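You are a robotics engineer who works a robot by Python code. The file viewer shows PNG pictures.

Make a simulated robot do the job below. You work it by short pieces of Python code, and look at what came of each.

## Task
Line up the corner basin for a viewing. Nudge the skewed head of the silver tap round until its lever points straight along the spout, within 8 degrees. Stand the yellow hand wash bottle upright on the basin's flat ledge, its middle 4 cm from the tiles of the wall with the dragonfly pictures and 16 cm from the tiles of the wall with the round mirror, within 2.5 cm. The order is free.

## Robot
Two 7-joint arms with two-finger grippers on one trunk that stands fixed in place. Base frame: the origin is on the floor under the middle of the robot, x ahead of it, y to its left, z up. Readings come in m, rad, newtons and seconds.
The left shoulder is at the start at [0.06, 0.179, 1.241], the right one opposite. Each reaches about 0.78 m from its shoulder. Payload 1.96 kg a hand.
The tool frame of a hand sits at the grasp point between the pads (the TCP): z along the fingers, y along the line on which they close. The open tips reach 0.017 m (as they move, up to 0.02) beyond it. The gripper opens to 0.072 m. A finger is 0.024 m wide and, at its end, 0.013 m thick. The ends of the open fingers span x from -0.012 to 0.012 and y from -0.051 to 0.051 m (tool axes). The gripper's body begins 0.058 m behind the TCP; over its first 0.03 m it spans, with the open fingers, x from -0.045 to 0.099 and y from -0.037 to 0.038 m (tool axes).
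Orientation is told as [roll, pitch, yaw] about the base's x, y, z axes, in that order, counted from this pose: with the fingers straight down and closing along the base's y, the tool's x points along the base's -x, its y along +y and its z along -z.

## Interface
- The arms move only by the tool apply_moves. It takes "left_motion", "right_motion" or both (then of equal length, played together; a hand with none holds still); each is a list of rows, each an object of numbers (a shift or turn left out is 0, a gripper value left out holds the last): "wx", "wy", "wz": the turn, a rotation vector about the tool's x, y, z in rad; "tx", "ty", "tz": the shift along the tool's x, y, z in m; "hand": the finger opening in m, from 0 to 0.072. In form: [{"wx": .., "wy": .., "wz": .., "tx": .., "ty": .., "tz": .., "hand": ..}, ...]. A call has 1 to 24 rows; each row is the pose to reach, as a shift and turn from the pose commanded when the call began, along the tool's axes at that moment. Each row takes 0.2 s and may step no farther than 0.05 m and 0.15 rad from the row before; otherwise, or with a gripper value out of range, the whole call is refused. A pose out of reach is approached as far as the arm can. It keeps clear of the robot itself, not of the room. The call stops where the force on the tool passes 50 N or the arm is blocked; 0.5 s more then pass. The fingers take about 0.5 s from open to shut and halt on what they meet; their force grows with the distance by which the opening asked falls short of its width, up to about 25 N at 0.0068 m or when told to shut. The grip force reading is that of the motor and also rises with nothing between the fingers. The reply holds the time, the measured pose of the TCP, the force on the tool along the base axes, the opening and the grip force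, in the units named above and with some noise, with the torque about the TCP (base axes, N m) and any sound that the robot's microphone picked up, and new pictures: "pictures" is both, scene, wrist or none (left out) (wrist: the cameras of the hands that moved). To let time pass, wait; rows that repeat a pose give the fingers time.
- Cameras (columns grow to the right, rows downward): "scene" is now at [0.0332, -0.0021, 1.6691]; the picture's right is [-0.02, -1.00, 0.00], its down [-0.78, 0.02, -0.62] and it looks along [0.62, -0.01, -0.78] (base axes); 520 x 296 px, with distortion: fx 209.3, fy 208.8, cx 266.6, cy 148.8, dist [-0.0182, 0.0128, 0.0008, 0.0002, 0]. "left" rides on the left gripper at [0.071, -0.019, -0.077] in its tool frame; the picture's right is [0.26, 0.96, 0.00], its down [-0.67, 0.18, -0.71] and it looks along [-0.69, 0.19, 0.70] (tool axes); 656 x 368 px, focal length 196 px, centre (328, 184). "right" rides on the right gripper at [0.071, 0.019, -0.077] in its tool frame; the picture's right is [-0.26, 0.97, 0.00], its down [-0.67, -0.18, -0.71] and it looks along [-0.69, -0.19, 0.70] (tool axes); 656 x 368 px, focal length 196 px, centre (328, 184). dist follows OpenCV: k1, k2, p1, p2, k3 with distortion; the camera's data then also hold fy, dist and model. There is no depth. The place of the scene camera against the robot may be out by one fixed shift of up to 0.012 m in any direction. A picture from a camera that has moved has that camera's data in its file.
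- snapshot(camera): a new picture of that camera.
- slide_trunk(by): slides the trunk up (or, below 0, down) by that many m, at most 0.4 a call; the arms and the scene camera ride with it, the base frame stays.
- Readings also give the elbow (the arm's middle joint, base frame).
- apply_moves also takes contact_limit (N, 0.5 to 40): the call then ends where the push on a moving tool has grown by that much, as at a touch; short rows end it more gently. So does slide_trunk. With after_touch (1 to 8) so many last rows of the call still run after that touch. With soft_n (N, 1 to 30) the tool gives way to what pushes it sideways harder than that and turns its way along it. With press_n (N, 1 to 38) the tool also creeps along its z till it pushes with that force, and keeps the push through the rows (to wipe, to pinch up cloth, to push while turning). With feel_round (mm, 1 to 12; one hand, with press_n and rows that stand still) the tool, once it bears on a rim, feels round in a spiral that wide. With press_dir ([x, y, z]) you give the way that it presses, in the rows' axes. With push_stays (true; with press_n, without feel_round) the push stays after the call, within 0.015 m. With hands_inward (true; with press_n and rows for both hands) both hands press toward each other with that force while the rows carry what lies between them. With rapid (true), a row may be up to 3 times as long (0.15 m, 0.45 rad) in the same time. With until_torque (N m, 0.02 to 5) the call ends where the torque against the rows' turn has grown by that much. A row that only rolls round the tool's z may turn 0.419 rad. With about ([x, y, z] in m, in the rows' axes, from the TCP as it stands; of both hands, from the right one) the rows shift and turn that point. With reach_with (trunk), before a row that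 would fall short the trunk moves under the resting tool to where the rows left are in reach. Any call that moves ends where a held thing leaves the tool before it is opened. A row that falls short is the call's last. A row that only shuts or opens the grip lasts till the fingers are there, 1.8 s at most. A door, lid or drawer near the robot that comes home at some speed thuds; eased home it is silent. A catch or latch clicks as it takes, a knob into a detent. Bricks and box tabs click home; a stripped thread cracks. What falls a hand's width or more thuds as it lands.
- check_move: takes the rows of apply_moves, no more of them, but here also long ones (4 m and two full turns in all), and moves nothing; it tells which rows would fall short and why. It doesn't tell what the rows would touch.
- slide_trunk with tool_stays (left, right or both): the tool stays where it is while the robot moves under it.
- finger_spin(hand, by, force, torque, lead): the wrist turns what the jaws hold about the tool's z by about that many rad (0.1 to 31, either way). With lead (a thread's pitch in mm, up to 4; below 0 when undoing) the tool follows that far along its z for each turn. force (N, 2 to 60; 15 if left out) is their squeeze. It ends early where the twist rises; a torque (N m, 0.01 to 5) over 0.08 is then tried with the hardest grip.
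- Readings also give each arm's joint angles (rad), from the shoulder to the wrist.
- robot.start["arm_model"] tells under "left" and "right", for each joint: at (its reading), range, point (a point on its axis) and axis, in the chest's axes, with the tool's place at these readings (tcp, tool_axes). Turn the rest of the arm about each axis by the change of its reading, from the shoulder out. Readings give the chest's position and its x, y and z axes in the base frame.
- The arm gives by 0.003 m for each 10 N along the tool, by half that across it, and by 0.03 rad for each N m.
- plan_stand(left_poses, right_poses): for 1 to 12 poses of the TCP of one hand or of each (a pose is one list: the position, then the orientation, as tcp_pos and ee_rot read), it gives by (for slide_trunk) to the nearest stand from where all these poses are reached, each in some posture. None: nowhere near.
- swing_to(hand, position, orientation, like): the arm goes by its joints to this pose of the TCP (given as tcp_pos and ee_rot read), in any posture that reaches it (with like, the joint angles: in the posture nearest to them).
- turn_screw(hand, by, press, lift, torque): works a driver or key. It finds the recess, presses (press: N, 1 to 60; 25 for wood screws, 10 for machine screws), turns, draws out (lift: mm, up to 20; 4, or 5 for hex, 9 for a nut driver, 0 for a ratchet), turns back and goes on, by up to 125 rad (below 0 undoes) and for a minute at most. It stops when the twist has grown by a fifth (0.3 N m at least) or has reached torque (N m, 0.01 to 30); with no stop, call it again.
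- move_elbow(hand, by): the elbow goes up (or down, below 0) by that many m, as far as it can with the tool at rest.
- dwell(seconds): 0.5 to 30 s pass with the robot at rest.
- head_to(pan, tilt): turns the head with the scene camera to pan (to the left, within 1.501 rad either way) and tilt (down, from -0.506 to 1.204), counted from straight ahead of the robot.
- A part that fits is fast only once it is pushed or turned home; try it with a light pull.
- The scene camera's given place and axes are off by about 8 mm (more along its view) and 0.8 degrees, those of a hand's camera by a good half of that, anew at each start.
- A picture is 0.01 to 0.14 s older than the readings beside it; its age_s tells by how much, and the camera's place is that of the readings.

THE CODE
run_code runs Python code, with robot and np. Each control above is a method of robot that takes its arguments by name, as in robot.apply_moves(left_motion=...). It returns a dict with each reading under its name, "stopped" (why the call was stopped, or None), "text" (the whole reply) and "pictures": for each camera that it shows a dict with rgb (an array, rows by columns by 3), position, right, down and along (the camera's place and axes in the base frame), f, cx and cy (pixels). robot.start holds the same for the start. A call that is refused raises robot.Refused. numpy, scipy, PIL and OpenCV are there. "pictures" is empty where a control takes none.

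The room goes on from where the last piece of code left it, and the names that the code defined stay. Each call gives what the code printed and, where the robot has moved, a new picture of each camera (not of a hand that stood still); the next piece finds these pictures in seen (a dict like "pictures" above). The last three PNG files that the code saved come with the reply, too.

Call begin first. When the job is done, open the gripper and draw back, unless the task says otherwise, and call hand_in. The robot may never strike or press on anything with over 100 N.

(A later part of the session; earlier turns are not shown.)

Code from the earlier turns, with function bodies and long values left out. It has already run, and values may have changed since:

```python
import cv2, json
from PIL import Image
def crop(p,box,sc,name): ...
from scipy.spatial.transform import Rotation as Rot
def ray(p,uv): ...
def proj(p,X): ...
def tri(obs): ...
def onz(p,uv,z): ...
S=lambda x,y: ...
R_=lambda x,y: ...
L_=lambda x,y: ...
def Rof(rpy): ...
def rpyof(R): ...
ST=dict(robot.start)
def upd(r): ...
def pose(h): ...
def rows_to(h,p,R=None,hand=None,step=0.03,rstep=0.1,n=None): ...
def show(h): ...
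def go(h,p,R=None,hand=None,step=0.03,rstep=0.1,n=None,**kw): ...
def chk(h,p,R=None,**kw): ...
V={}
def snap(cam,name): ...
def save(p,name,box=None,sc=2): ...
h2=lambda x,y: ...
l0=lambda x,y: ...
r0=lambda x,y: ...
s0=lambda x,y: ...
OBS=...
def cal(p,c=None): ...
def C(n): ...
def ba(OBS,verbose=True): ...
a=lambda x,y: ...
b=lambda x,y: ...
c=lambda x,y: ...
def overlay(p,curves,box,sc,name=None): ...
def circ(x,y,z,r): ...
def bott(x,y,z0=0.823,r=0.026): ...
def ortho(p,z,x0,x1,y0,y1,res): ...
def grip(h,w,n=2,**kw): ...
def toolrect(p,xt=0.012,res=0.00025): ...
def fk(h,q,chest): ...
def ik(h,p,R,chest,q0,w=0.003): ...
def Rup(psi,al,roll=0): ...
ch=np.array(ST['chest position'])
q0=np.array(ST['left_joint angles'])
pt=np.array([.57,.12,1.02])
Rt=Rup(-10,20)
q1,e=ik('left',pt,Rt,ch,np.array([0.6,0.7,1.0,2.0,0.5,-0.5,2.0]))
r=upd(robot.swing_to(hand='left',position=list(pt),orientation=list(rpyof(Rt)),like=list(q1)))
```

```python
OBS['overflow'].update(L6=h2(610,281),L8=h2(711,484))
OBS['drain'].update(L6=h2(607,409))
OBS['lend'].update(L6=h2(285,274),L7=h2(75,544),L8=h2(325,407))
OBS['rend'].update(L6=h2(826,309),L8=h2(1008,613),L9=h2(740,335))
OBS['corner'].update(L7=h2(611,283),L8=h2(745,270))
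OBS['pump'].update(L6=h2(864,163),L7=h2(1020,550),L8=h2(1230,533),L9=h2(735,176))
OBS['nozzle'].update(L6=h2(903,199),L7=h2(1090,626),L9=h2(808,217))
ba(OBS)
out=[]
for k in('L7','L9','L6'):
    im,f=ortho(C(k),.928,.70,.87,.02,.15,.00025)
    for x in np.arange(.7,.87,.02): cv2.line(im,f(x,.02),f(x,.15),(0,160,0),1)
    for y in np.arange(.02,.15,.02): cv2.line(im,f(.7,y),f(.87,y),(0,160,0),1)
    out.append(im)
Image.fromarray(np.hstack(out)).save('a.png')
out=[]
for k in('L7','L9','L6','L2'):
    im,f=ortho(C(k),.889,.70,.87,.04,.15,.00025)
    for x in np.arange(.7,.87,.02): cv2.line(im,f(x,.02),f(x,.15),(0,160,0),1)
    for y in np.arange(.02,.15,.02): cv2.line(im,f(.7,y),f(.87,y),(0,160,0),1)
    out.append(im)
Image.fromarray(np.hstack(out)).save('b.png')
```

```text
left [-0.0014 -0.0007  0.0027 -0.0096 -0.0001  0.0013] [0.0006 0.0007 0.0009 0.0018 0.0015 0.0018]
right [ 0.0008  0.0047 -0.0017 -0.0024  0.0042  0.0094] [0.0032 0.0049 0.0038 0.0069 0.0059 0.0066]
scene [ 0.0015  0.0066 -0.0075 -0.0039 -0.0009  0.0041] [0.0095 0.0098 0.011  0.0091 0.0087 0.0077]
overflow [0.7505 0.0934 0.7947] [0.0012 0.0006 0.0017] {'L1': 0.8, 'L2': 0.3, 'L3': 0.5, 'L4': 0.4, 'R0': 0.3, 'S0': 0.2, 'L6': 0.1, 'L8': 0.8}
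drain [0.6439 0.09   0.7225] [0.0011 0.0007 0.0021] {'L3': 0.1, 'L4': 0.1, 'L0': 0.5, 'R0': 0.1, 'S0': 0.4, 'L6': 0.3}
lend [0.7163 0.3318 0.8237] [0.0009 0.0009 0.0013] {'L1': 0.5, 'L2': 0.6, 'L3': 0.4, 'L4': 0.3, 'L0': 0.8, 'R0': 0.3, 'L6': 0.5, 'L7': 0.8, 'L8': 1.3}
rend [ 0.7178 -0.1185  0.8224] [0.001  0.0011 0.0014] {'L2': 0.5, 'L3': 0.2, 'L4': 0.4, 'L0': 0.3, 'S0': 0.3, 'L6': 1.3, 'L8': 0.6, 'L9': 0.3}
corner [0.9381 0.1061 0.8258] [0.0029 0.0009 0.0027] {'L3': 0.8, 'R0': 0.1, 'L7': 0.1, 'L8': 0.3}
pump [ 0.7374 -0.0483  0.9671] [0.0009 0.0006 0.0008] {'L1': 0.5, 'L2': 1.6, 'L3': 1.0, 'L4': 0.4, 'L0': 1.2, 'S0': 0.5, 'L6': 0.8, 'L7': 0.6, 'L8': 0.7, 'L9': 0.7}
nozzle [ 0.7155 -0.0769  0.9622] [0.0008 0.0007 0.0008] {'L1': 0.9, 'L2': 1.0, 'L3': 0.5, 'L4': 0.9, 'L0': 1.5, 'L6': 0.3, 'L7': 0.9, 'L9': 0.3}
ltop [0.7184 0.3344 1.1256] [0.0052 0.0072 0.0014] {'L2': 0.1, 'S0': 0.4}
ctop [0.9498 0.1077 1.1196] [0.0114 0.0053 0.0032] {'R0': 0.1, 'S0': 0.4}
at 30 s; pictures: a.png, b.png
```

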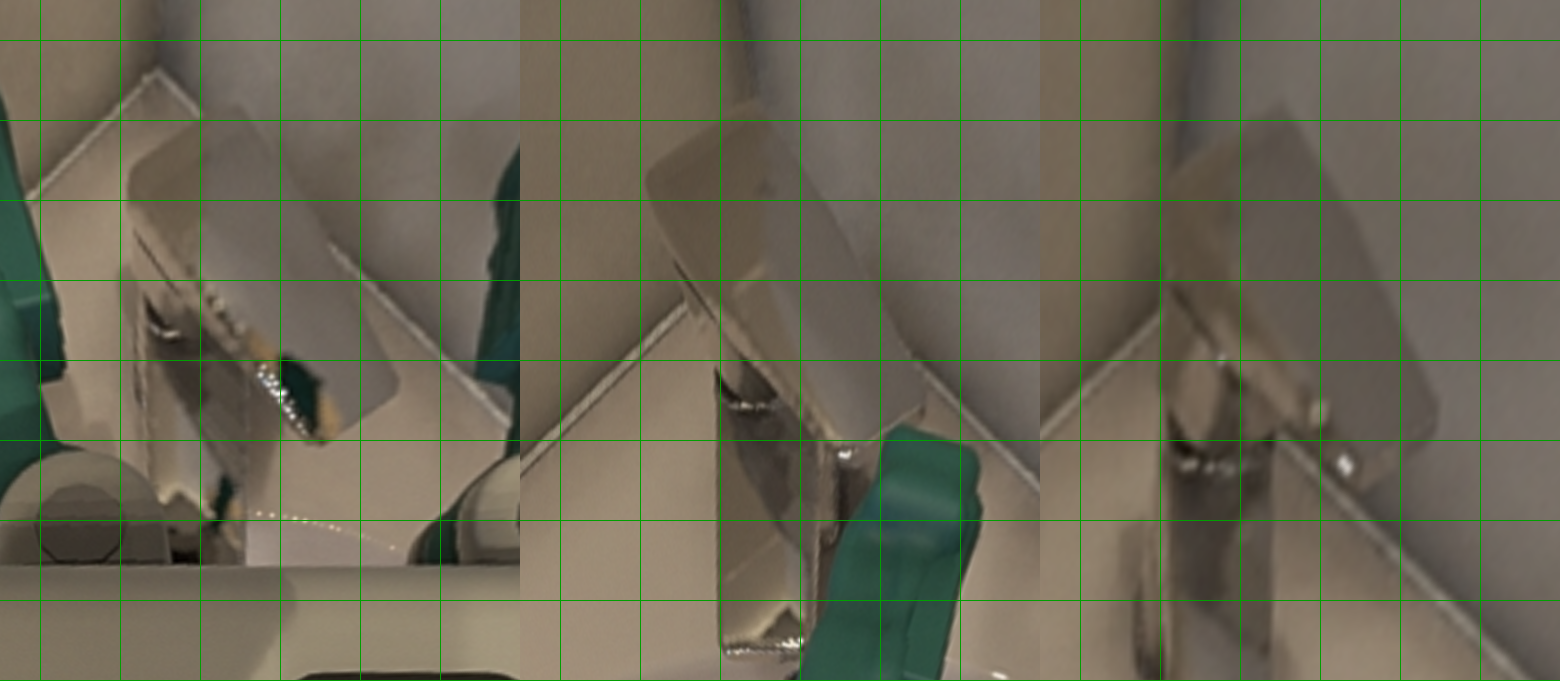

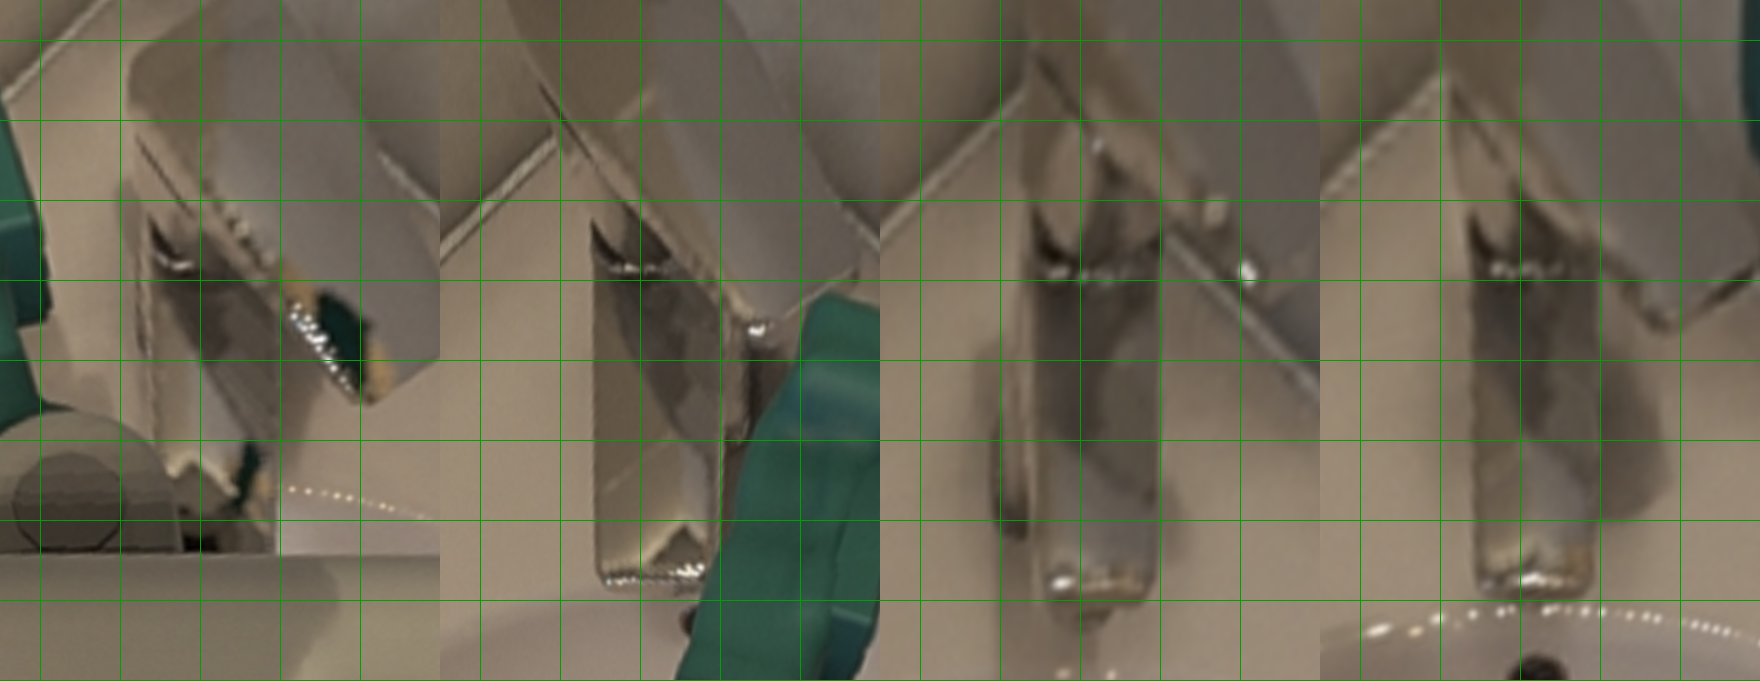

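```python
B0=np.array([.7374,-.0483]);TG=np.array([.8010,.1900])
def chkpath(h,poses):
    p0,Rc=pose(h);rows=[]
    for p,R in poses:
        t=Rc.T@(np.array(p)-p0); w=Rot.from_matrix(Rc.T@R).as_rotvec()
        rows.append(dict(zip(['tx','ty','tz','wx','wy','wz'],map(float,[*t,*w]))))
    print(robot.check_move(**{h+'_motion':rows})['text'])
def wallL(X): return (1.049-X[...,0]-X[...,1])/2**.5
def wallR(X): return (0.837-X[...,0]+X[...,1])/2**.5
def tips(p,R,half=0.051,reach=0.018):
    return np.array([[x,y,reach] for x in(-.012,.012) for y in(-half,half)])@R.T+p
for al in(15,20,25):
  for psi in(15,20):
    R=Rup(psi,al);p=np.array([*TG,.888])
    print(al,psi,'wall clear hold/open',wallL(tips(p,R,.041)).min().round(4),wallL(tips(p,R,.046)).min().round(4))
    chkpath('left',[([.66,.1,.96],Rup(0,al)),([.72,.17,.93],R),(p+[0,0,.02],R),(p,R)])
p=np.array([*B0,.888]);print(wallR(tips(p,Rup(-38,20))))
print(ST['chest position'])
```

```text
15 15 wall clear hold/open 0.0028 0.0003
every row is in reach
15 20 wall clear hold/open 0.0051 0.003
every row is in reach
20 15 wall clear hold/open 0.0023 -0.0002
every row is in reach
20 20 wall clear hold/open 0.0046 0.0025
every row is in reach
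25 15 wall clear hold/open 0.002 -0.0005
every row is in reach
25 20 wall clear hold/open 0.0043 0.0022
every row is in reach
[0.0298 0.0173 0.0216 0.0092]
[0.0015, 0.001, 1.0193]
at 30 s; pictures: scene
```

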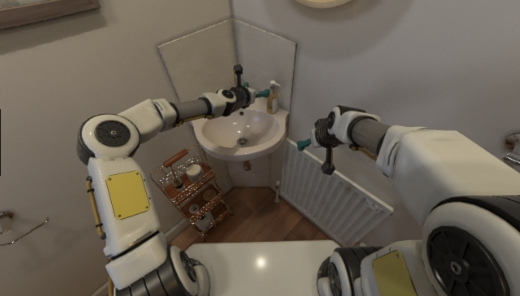

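```python
Rg=Rup(-38,20);pg=np.array([*B0,.888])
go('left',[.665,.005,.95],Rg,step=.02)
go('left',pg-0.06*Rg[:,2],Rg,step=.015)
snap('left','L10')
overlay(C('L10'),bott(*B0,z0=.822),(180,0,480,300),3,'a.png')
snap('right','R3');save(V['R3'],'b.png',(300,80,600,300),3)
```

```text
left pos [0.6635, 0.0048, 0.9497] rot [0.003, 1.224, 2.485] F [-0.6, -0.3, 0.2] T [-0.01, 0.0, 0.03] gap 0.0721 0.1 q [0.599, 1.161, 1.147, 1.539, 0.195, -0.099, 1.869] elb [0.2869, 0.2973, 1.113] stopped None
left pos [0.691, -0.0152, 0.9096] rot [0.003, 1.224, 2.485] F [-1.2, 0.6, -0.2] T [0.03, 0.01, 0.02] gap 0.0721 0.0 q [0.469, 1.314, 1.115, 1.339, 0.155, -0.077, 1.82] elb [0.3097, 0.2725, 1.0735] stopped None
at 33 s; pictures: scene, left, a.png, b.png
```

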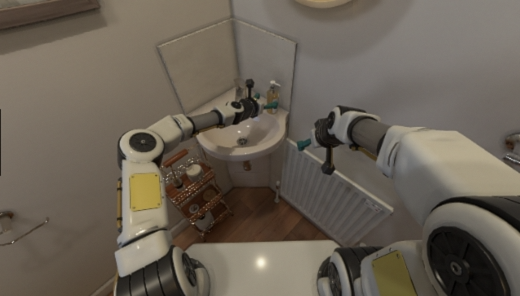

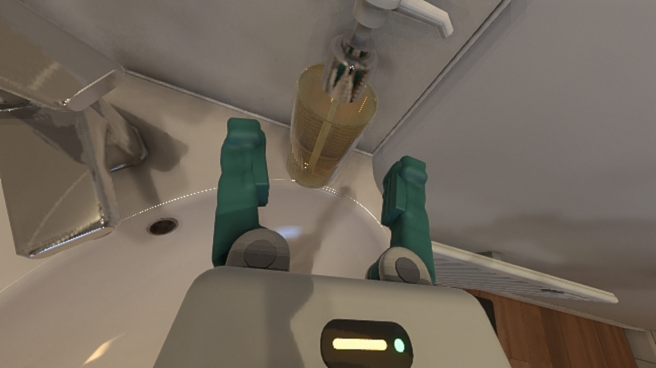

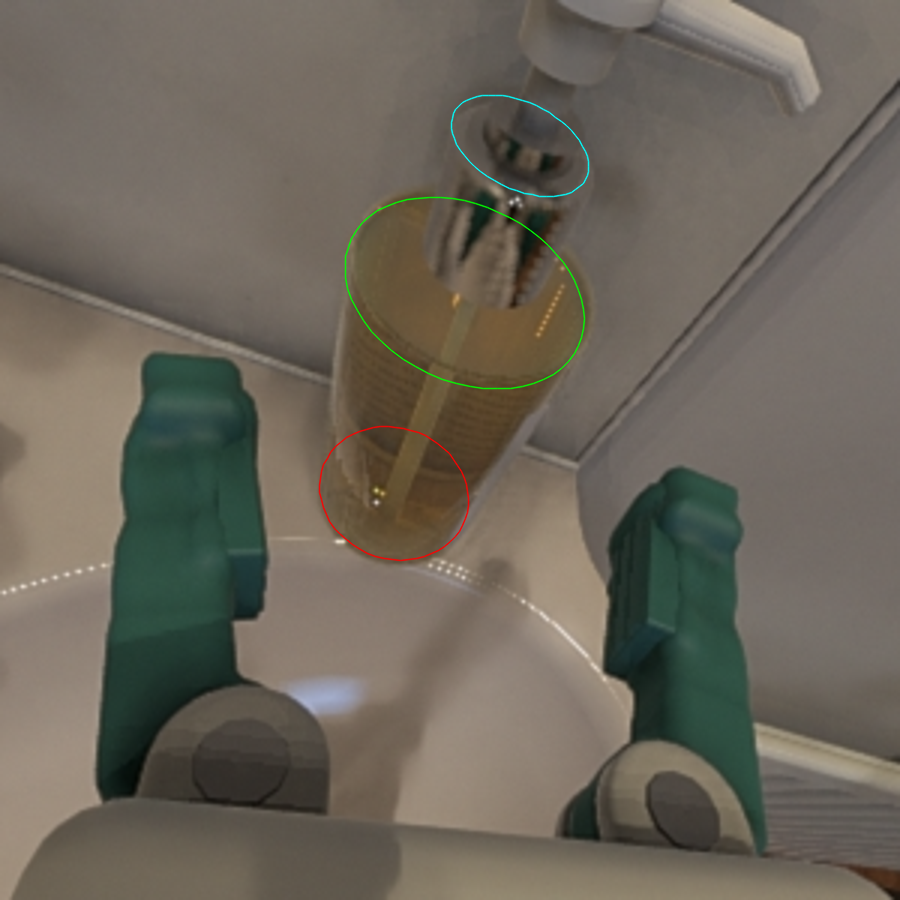

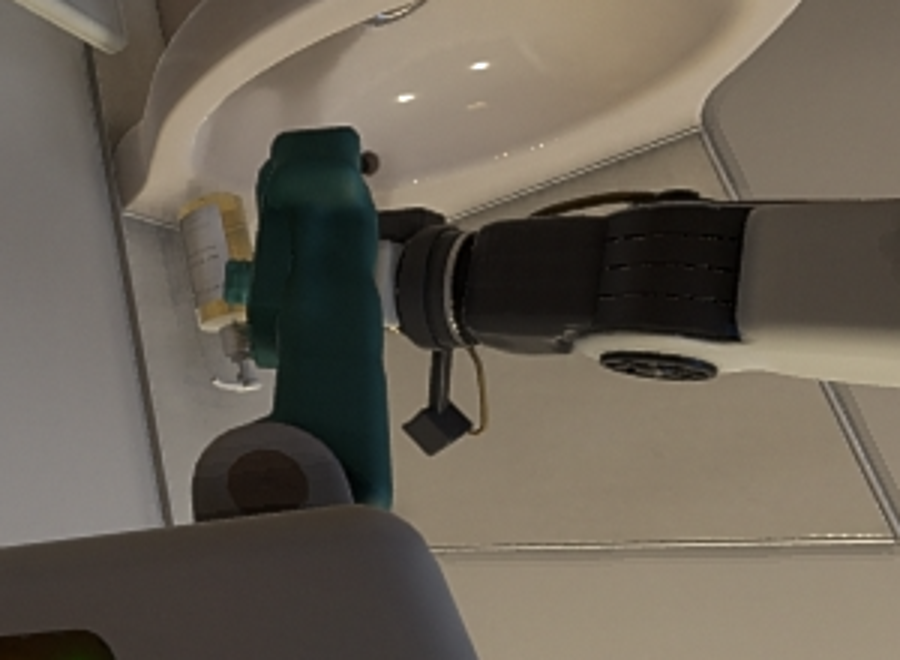

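```python
go('left',pg-0.025*Rg[:,2],Rg,step=.01,contact_limit=4)
upd(robot.dwell(seconds=0.5));show('left')
go('left',pg,Rg,step=.01,contact_limit=4)
upd(robot.dwell(seconds=0.5));show('left')
p,R=pose('left');print('bottle in tool',R.T@(pg-p))
snap('left','L11')
overlay(C('L11'),bott(*B0,z0=.822),(180,0,480,300),3,'a.png')
```

```text
left pos [0.7199, -0.0315, 0.8946] rot [-0.006, 1.221, 2.47] F [-0.1, 0.1, 0.7] T [0.01, 0.01, -0.01] gap 0.0721 0.1 q [0.323, 1.381, 1.063, 1.11, 0.171, 0.002, 1.817] elb [0.3258, 0.2378, 1.0532] stopped None
left pos [0.7199, -0.0313, 0.8948] rot [-0.006, 1.221, 2.47] F [0.4, 0.2, 0.3] T [0.02, -0.02, -0.02] gap 0.0721 0.1 q [0.323, 1.379, 1.063, 1.11, 0.169, 0.002, 1.815] elb [0.3239, 0.2351, 1.0546] stopped None
left pos [0.7377, -0.0501, 0.889] rot [-0.007, 1.218, 2.471] F [0.8, 0.0, 0.0] T [0.01, -0.02, 0.02] gap 0.0721 0.2 q [0.202, 1.422, 1.016, 0.923, 0.188, 0.065, 1.831] elb [0.3331, 0.2018, 1.045] stopped None
left pos [0.7375, -0.0502, 0.8891] rot [-0.008, 1.22, 2.471] F [0.0, 0.2, -0.3] T [0.01, -0.02, 0.03] gap 0.0721 0.1 q [0.202, 1.422, 1.016, 0.925, 0.188, 0.063, 1.831] elb [0.3331, 0.2018, 1.045] stopped None
bottle in tool [-0.0015 -0.0014 -0.0008]
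at 37 s; pictures: scene, left, a.png
```

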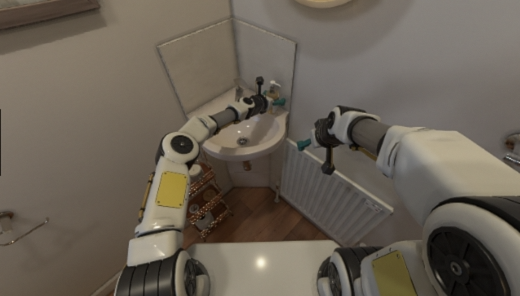

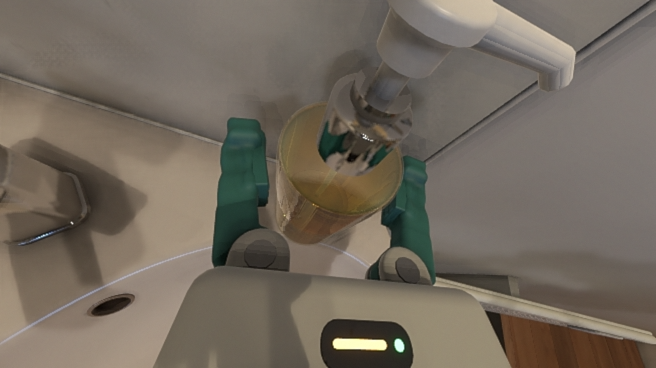

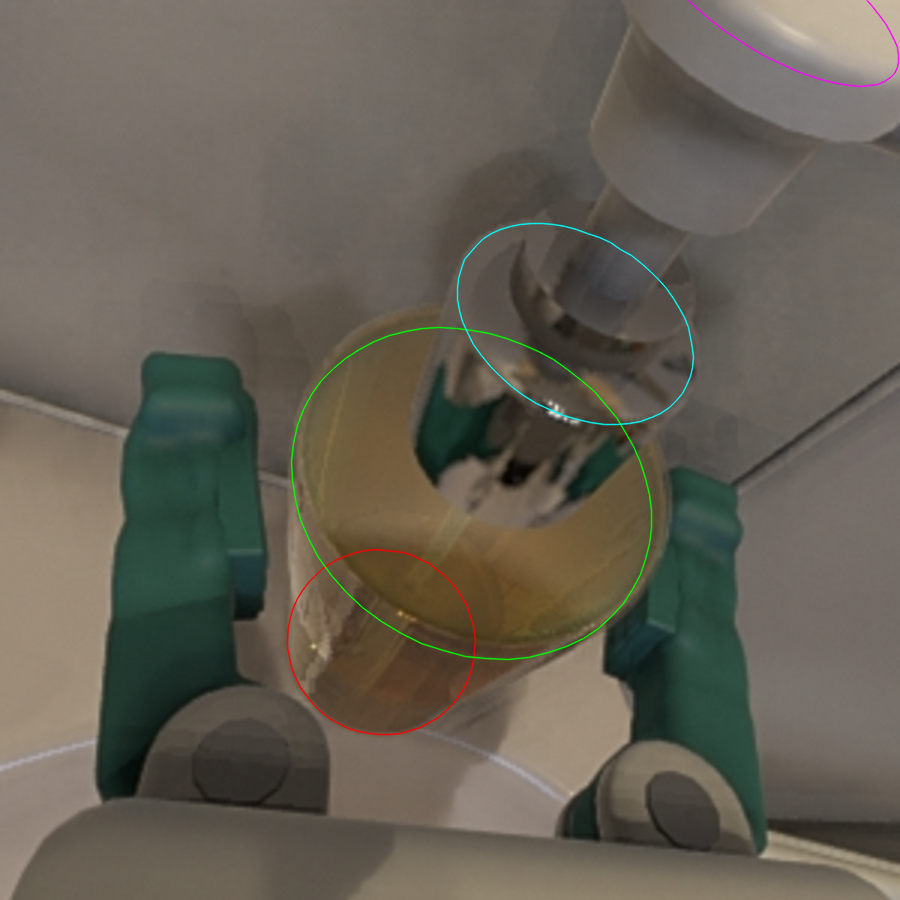

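```python
for w in(0.064,0.060,0.056,0.052,0.0485):
    grip('left',w)
    if ST['left_finger_force']>14:break
snap('left','L12')
overlay(C('L12'),bott(*B0,z0=.822),(180,0,480,300),3,'a.png')
```

```text
left pos [0.7377, -0.0504, 0.889] rot [-0.005, 1.219, 2.472] F [-0.8, -0.3, 0.0] T [-0.02, 0.01, 0.0] gap 0.0641 0.0 q [0.201, 1.421, 1.014, 0.922, 0.19, 0.065, 1.833] elb [0.329, 0.2039, 1.0414] stopped None
left pos [0.7368, -0.0499, 0.8882] rot [-0.002, 1.216, 2.474] F [0.1, 0.0, 0.2] T [0.01, 0.0, 0.02] gap 0.0598 0.0 q [0.195, 1.417, 1.005, 0.918, 0.194, 0.068, 1.838] elb [0.3288, 0.2025, 1.0438] stopped None
left pos [0.7363, -0.0497, 0.8881] rot [0.0, 1.215, 2.476] F [-1.0, 0.7, 0.2] T [0.0, -0.01, 0.01] gap 0.0555 0.2 q [0.197, 1.415, 1.004, 0.922, 0.195, 0.068, 1.84] elb [0.3296, 0.2007, 1.0448] stopped None
left pos [0.7365, -0.0497, 0.8882] rot [-0.002, 1.217, 2.476] F [-0.1, 1.2, 0.9] T [0.02, 0.05, -0.03] gap 0.0531 3.8 q [0.197, 1.419, 1.009, 0.922, 0.194, 0.066, 1.836] elb [0.3305, 0.201, 1.0405] stopped None
left pos [0.7367, -0.0497, 0.8881] rot [0.006, 1.217, 2.481] F [1.2, 1.1, 0.0] T [-0.05, -0.02, 0.02] gap 0.0531 13.9 q [0.195, 1.417, 1.005, 0.918, 0.197, 0.07, 1.838] elb [0.3317, 0.2017, 1.0453] stopped None
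at 41 s; pictures: scene, left, a.png
```

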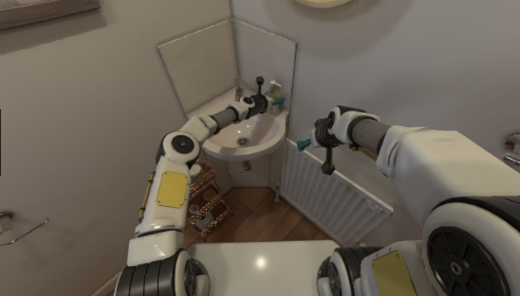

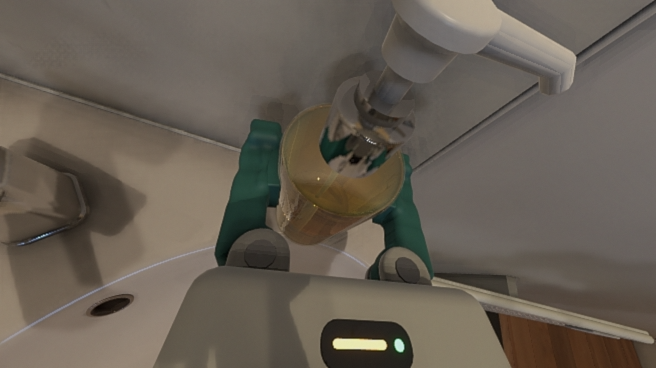

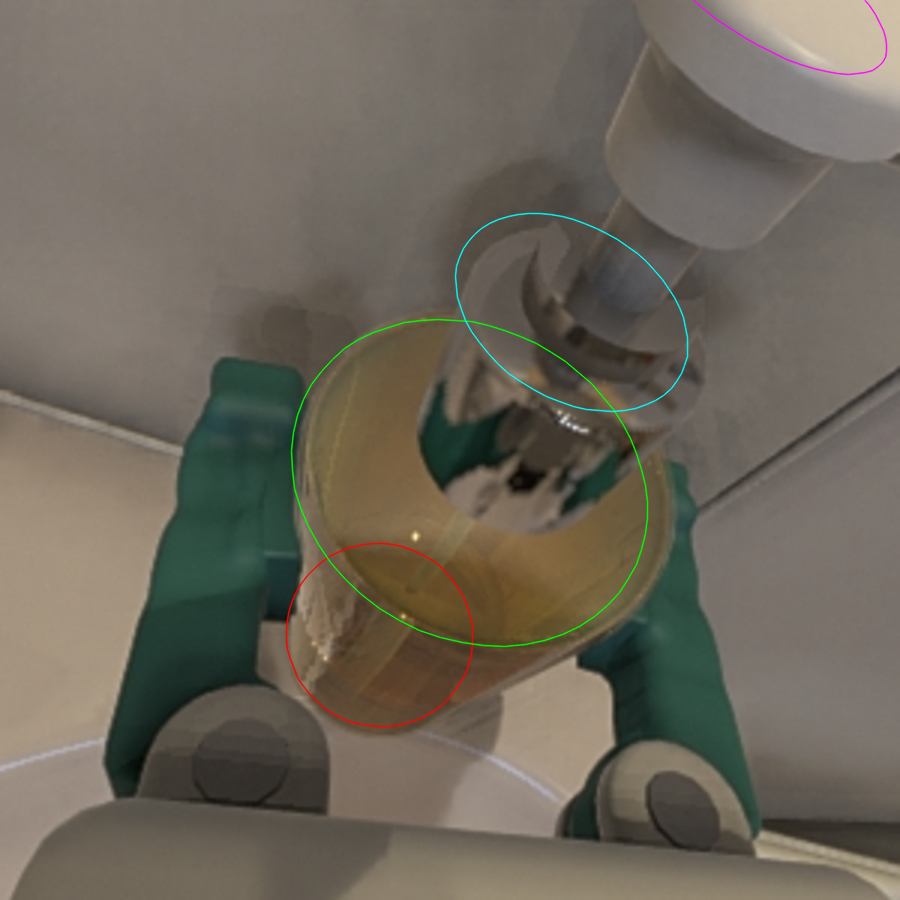

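```python
grip('left',0.0453)
upd(robot.dwell(seconds=0.5));show('left')
pG,RG=pose('left');snap('left','L13')
go('left',pG+[-.002,.002,.02],RG,step=.005)
upd(robot.dwell(seconds=1));show('left')
snap('left','L14')
Image.fromarray(np.hstack([V[k]['rgb'][0:300,180:600] for k in('L13','L14')])).resize((1680,600),Image.BICUBIC).save('a.png')
snap('right','R4');save(V['R4'],'b.png',(300,80,600,300),3)
```

```text
left pos [0.7367, -0.0497, 0.8881] rot [0.006, 1.217, 2.484] F [-1.0, 1.5, 1.3] T [0.03, -0.05, 0.01] gap 0.0531 24.4 q [0.195, 1.417, 1.005, 0.916, 0.197, 0.07, 1.84] elb [0.3317, 0.2017, 1.0453] stopped None
left pos [0.7367, -0.0497, 0.8881] rot [0.006, 1.217, 2.484] F [-0.4, -0.2, 0.3] T [-0.02, -0.02, -0.03] gap 0.0531 24.7 q [0.195, 1.417, 1.005, 0.916, 0.197, 0.07, 1.84] elb [0.3317, 0.2017, 1.0453] stopped None
left pos [0.7351, -0.0478, 0.9087] rot [0.007, 1.216, 2.481] F [-0.1, 0.0, -2.3] T [0.02, -0.01, 0.01] gap 0.0531 24.3 q [0.208, 1.349, 0.974, 0.967, 0.225, 0.07, 1.871] elb [0.3315, 0.2068, 1.0599] stopped None
left pos [0.7353, -0.0479, 0.9087] rot [0.008, 1.215, 2.485] F [-0.7, -0.1, -2.1] T [-0.01, -0.02, 0.02] gap 0.0531 23.9 q [0.208, 1.349, 0.974, 0.965, 0.225, 0.07, 1.871] elb [0.3315, 0.2068, 1.0599] stopped None
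at 45 s; pictures: scene, left, a.png, b.png
```

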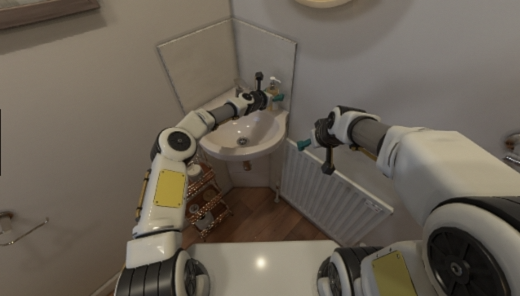

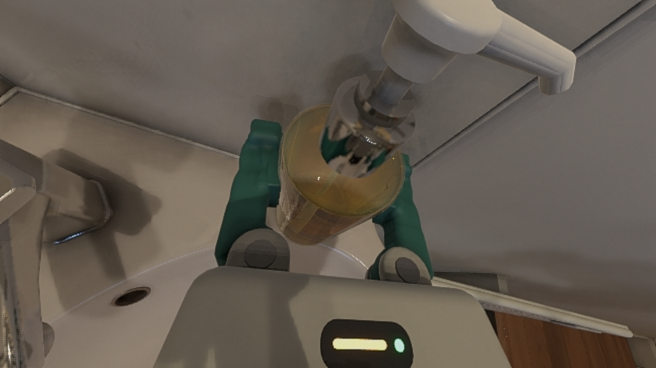

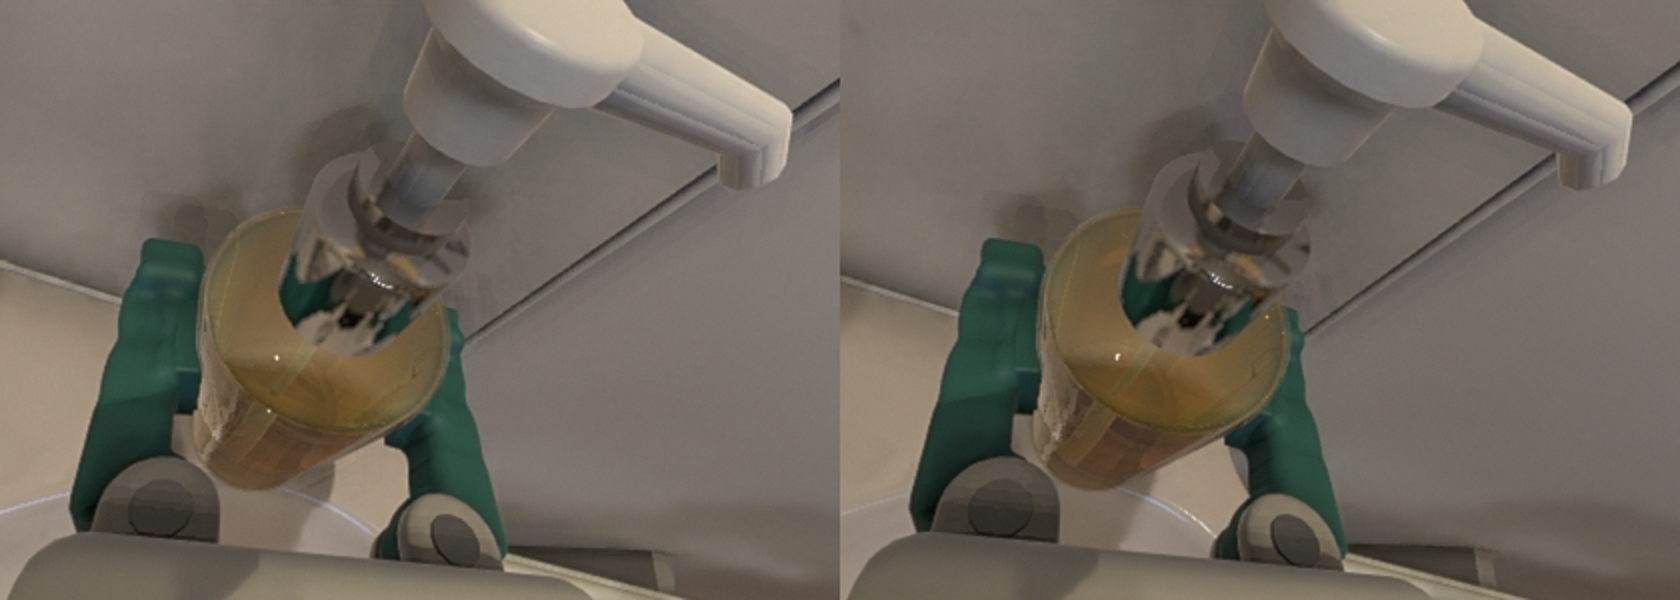

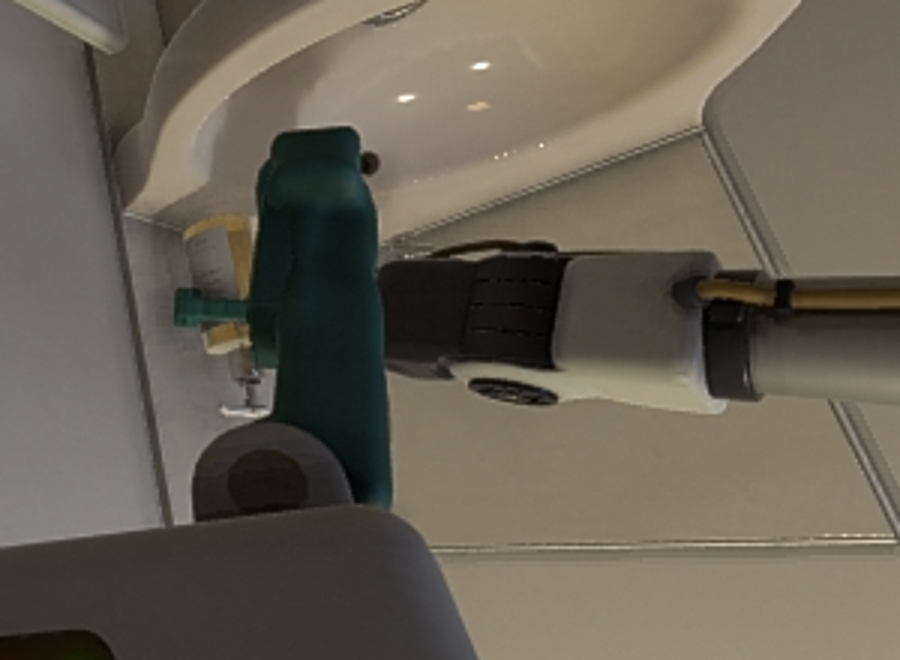

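```python
psiG=np.degrees(np.arctan2(RG[1,2],RG[0,2]));print(psiG)
def Ry(psi): return Rot.from_euler('z',psi-psiG,degrees=True).as_matrix()@RG
go('left',[.67,0.0,.94],Ry(-35),step=.012)
go('left',[.65,0.10,.945],Ry(-10),step=.015,rstep=.06)
go('left',[.67,0.175,.945],Ry(12),step=.015,rstep=.06)
snap('left','L15');save(V['L15'],'a.png')
snap('right','R5');save(V['R5'],'b.png',(300,80,600,300),3)
```

```text
-38.043755532585294
left pos [0.6707, 0.0003, 0.939] rot [-0.006, 1.221, 2.521] F [-0.2, 0.0, -2.0] T [0.03, -0.01, 0.01] gap 0.0531 24.7 q [0.564, 1.178, 1.126, 1.529, 0.223, -0.162, 1.854] elb [0.2928, 0.288, 1.1083] stopped None
left pos [0.6492, 0.1015, 0.9473] rot [-0.003, 1.219, 2.969] F [0.8, -0.6, -2.6] T [0.02, 0.0, -0.01] gap 0.0531 24.9 q [0.707, 0.977, 1.075, 1.806, 0.375, -0.586, 2.023] elb [0.2595, 0.3087, 1.1563] stopped None
left pos [0.6711, 0.1729, 0.943] rot [0.011, 1.212, -2.922] F [-0.1, 0.1, -2.5] T [-0.01, 0.0, 0.0] gap 0.0531 24.4 q [0.625, 0.965, 0.974, 1.696, 0.621, -0.822, 2.016] elb [0.2675, 0.291, 1.1572] stopped None
at 51 s; pictures: scene, left, a.png, b.png
```

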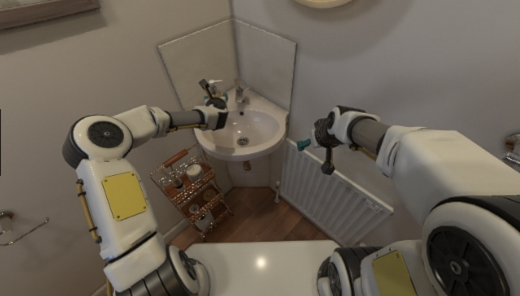

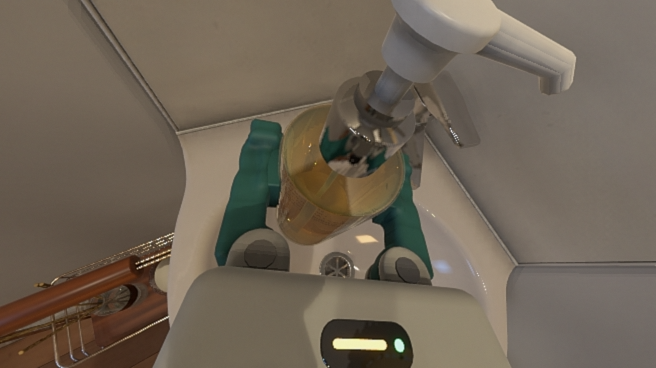

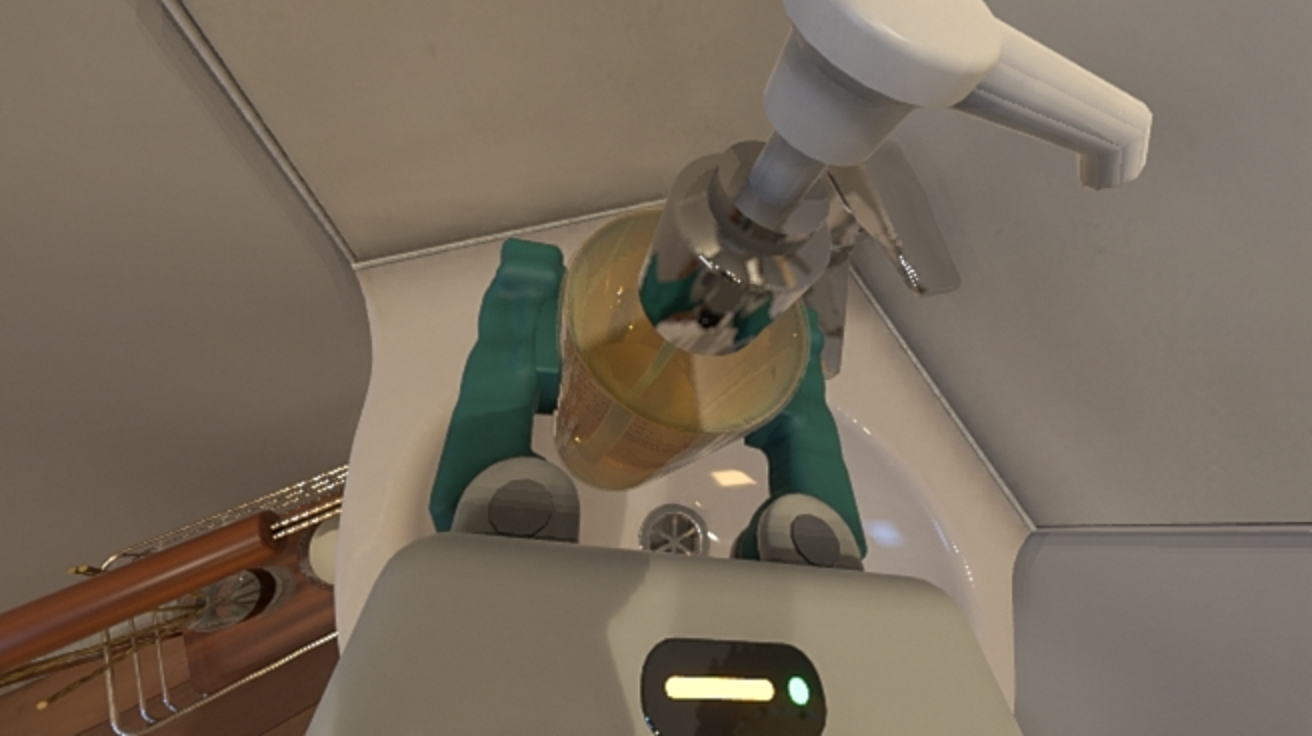

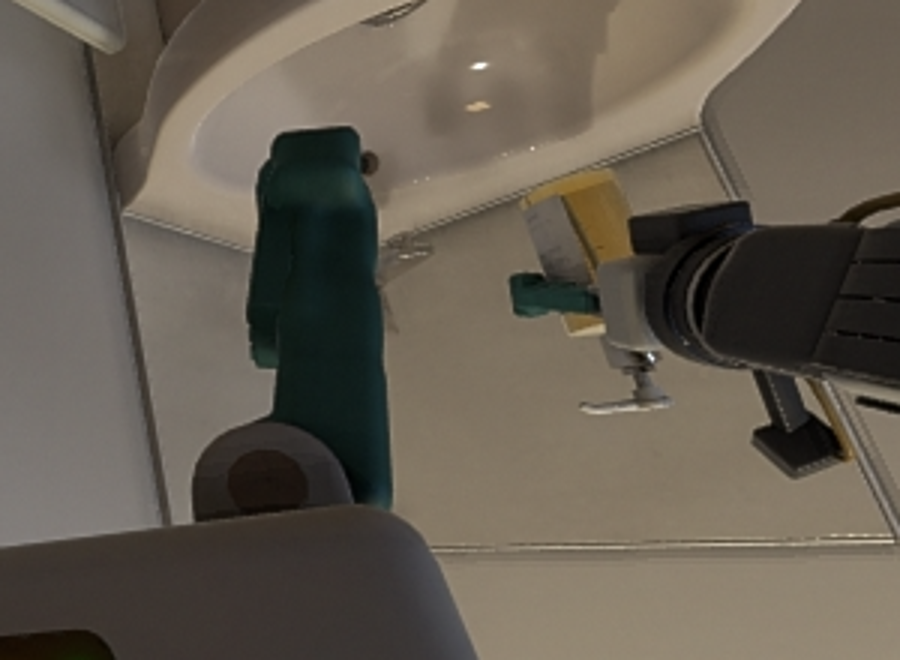

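```python
go('right',[0.43,-0.13,0.99],Rof([0,-0.95,0.6]))
TP=np.array([.7985,.1885]);print(wallL(TP),wallR(TP))
Rp=Ry(18)
go('left',[.745,.185,.925],Rp,step=.012,rstep=.05)
go('left',[*TP,.91],Rp,step=.008,contact_limit=4)
upd(robot.dwell(seconds=0.5));show('left')
snap('left','L16');save(V['L16'],'a.png')
snap('right','R6');save(V['R6'],'b.png',(200,0,500,220),3)
```

```text
right pos [0.4306, -0.1289, 0.9898] rot [-0.001, -0.953, 0.601] F [0.5, -0.1, 0.3] T [0.04, 0.0, -0.01] gap 0.0723 0.0 q [-0.618, -0.197, -0.738, 2.484, 1.497, 0.469, -2.059] elb [0.0521, -0.2114, 1.2917] stopped None
0.0438406204335659 0.16051323932934627
left pos [0.7457, 0.1835, 0.9271] rot [0.012, 1.214, -2.816] F [-0.4, -0.8, -2.9] T [0.02, 0.01, -0.01] gap 0.0531 23.9 q [0.4, 1.178, 0.89, 1.215, 0.747, -0.777, 1.829] elb [0.3108, 0.254, 1.1042] stopped None
left pos [0.7978, 0.1884, 0.9095] rot [-0.003, 1.222, -2.831] F [0.1, -0.7, -2.6] T [-0.05, -0.02, 0.01] gap 0.0531 24.6 q [0.208, 1.4, 0.867, 0.709, 0.862, -0.62, 1.587] elb [0.3299, 0.2064, 1.042] stopped None
left pos [0.7966, 0.1887, 0.9096] rot [-0.005, 1.222, -2.831] F [0.2, 0.6, -2.8] T [-0.02, 0.0, 0.02] gap 0.0531 24.1 q [0.216, 1.395, 0.866, 0.724, 0.857, -0.623, 1.597] elb [0.3296, 0.2094, 1.049] stopped None
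at 59 s; pictures: scene, right, left, a.png, b.png
```

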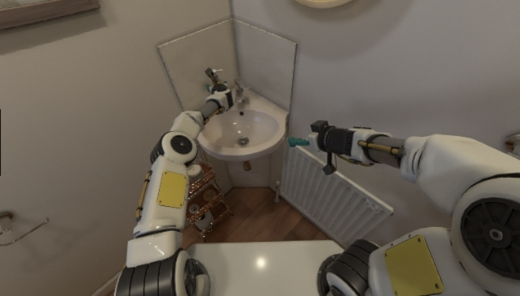

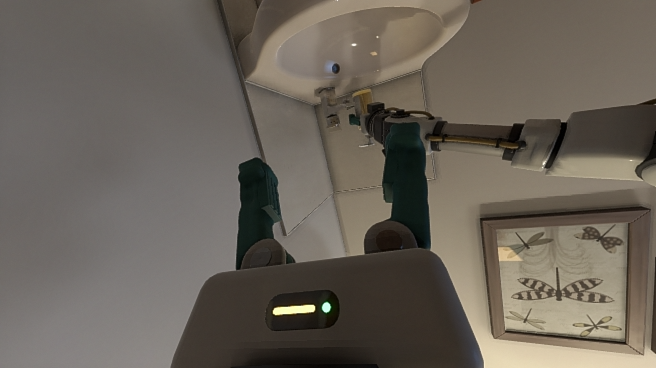

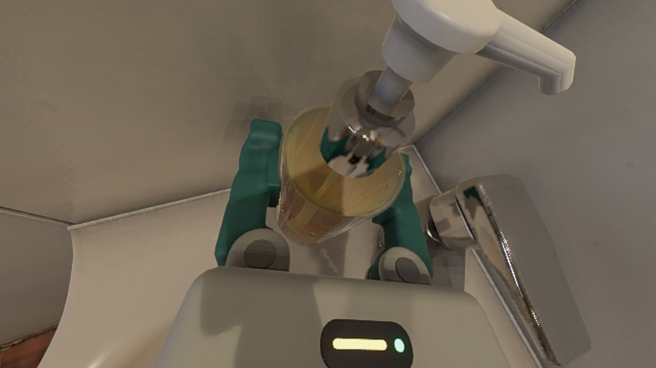

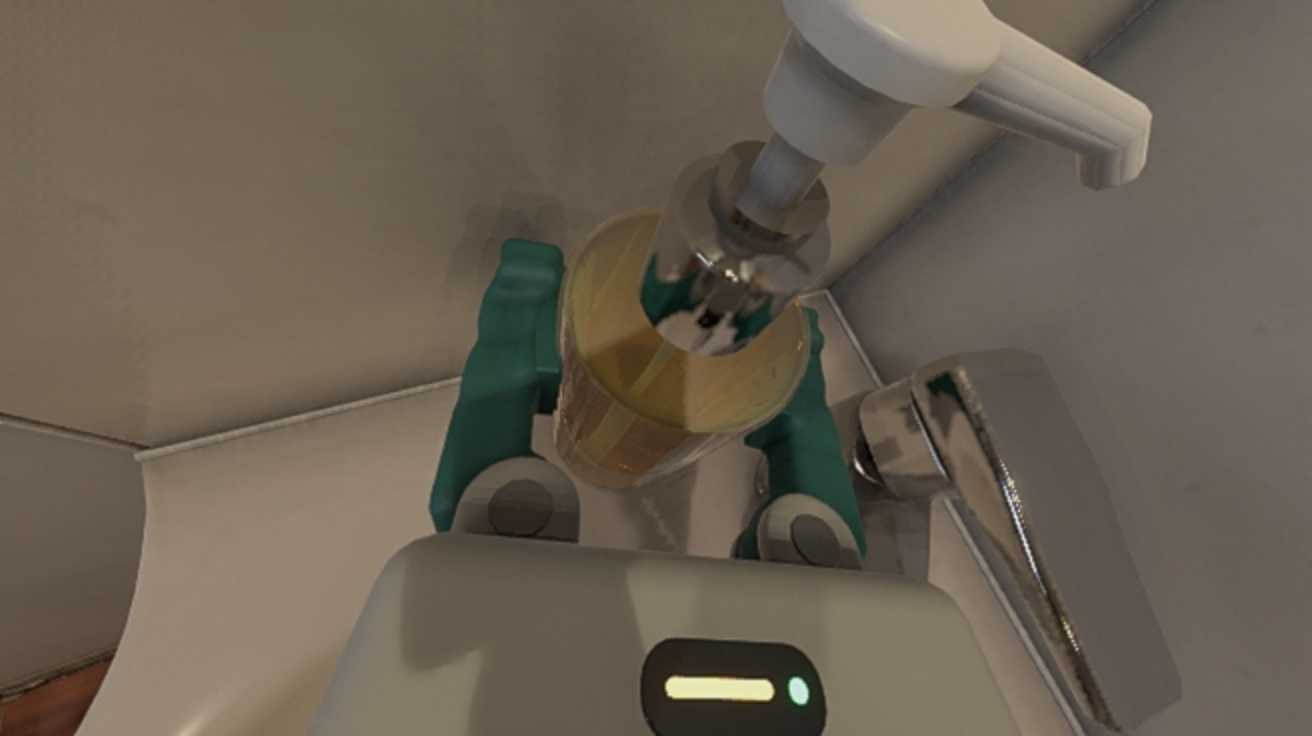

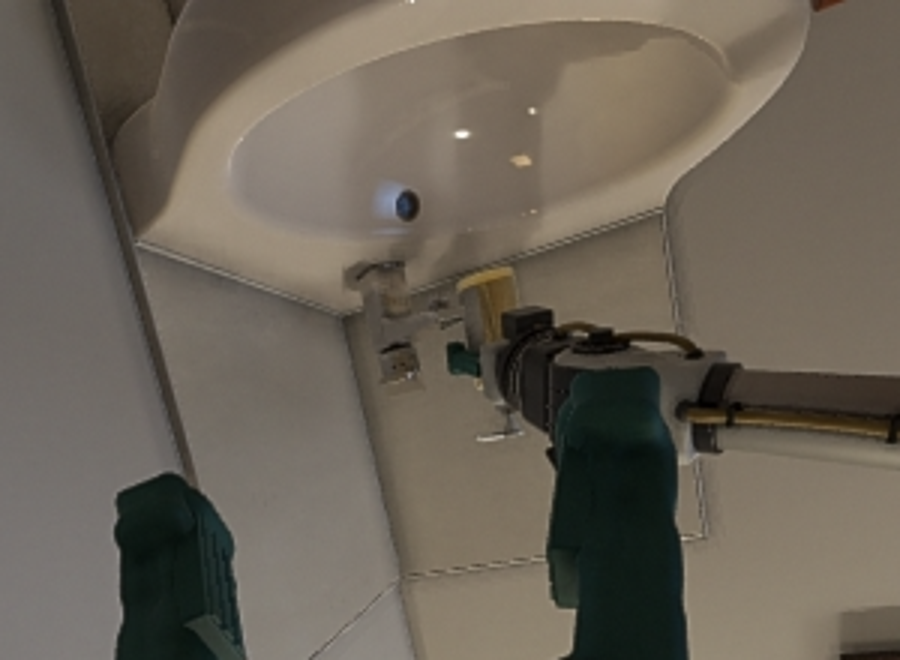

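```python
TP=np.array([.7995,.1890])
go('left',[*TP,.895],Rp,step=.004,contact_limit=4)
upd(robot.dwell(seconds=0.6));show('left')
go('left',[*TP,.885],Rp,step=.001,contact_limit=3)
upd(robot.dwell(seconds=1));show('left')
snap('left','L17');save(V['L17'],'a.png')
snap('right','R7');save(V['R7'],'b.png',(300,60,440,170),7)
```

```text
left pos [0.8002, 0.1889, 0.8958] rot [0.017, 1.219, -2.81] F [0.6, 0.1, -3.2] T [0.0, -0.02, -0.03] gap 0.0531 24.0 q [0.192, 1.44, 0.862, 0.661, 0.853, -0.599, 1.597] elb [0.33, 0.2057, 1.0323] stopped None
left pos [0.8001, 0.1888, 0.8961] rot [0.017, 1.219, -2.81] F [0.2, -0.2, -2.6] T [-0.01, 0.0, 0.0] gap 0.0531 24.2 q [0.192, 1.44, 0.862, 0.661, 0.853, -0.599, 1.597] elb [0.33, 0.2057, 1.0323] stopped None
left pos [0.7985, 0.1904, 0.8894] rot [0.017, 1.217, -2.807] F [0.3, -0.7, -2.8] T [0.01, -0.01, 0.03] gap 0.0531 24.5 q [0.194, 1.449, 0.857, 0.665, 0.836, -0.597, 1.618] elb [0.3311, 0.2049, 1.0298] stopped stopped in row 9 (left hand): the force on the tool changed by as much as was asked; the commanded pose now lies on the row's line, as far along as the tool got
left pos [0.7983, 0.1902, 0.8893] rot [0.018, 1.22, -2.81] F [0.1, -0.3, -0.2] T [-0.01, -0.01, -0.01] gap 0.0531 24.1 q [0.194, 1.447, 0.855, 0.668, 0.831, -0.597, 1.623] elb [0.3311, 0.2049, 1.0298] stopped None
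at 64 s; pictures: scene, left, a.png, b.png
```

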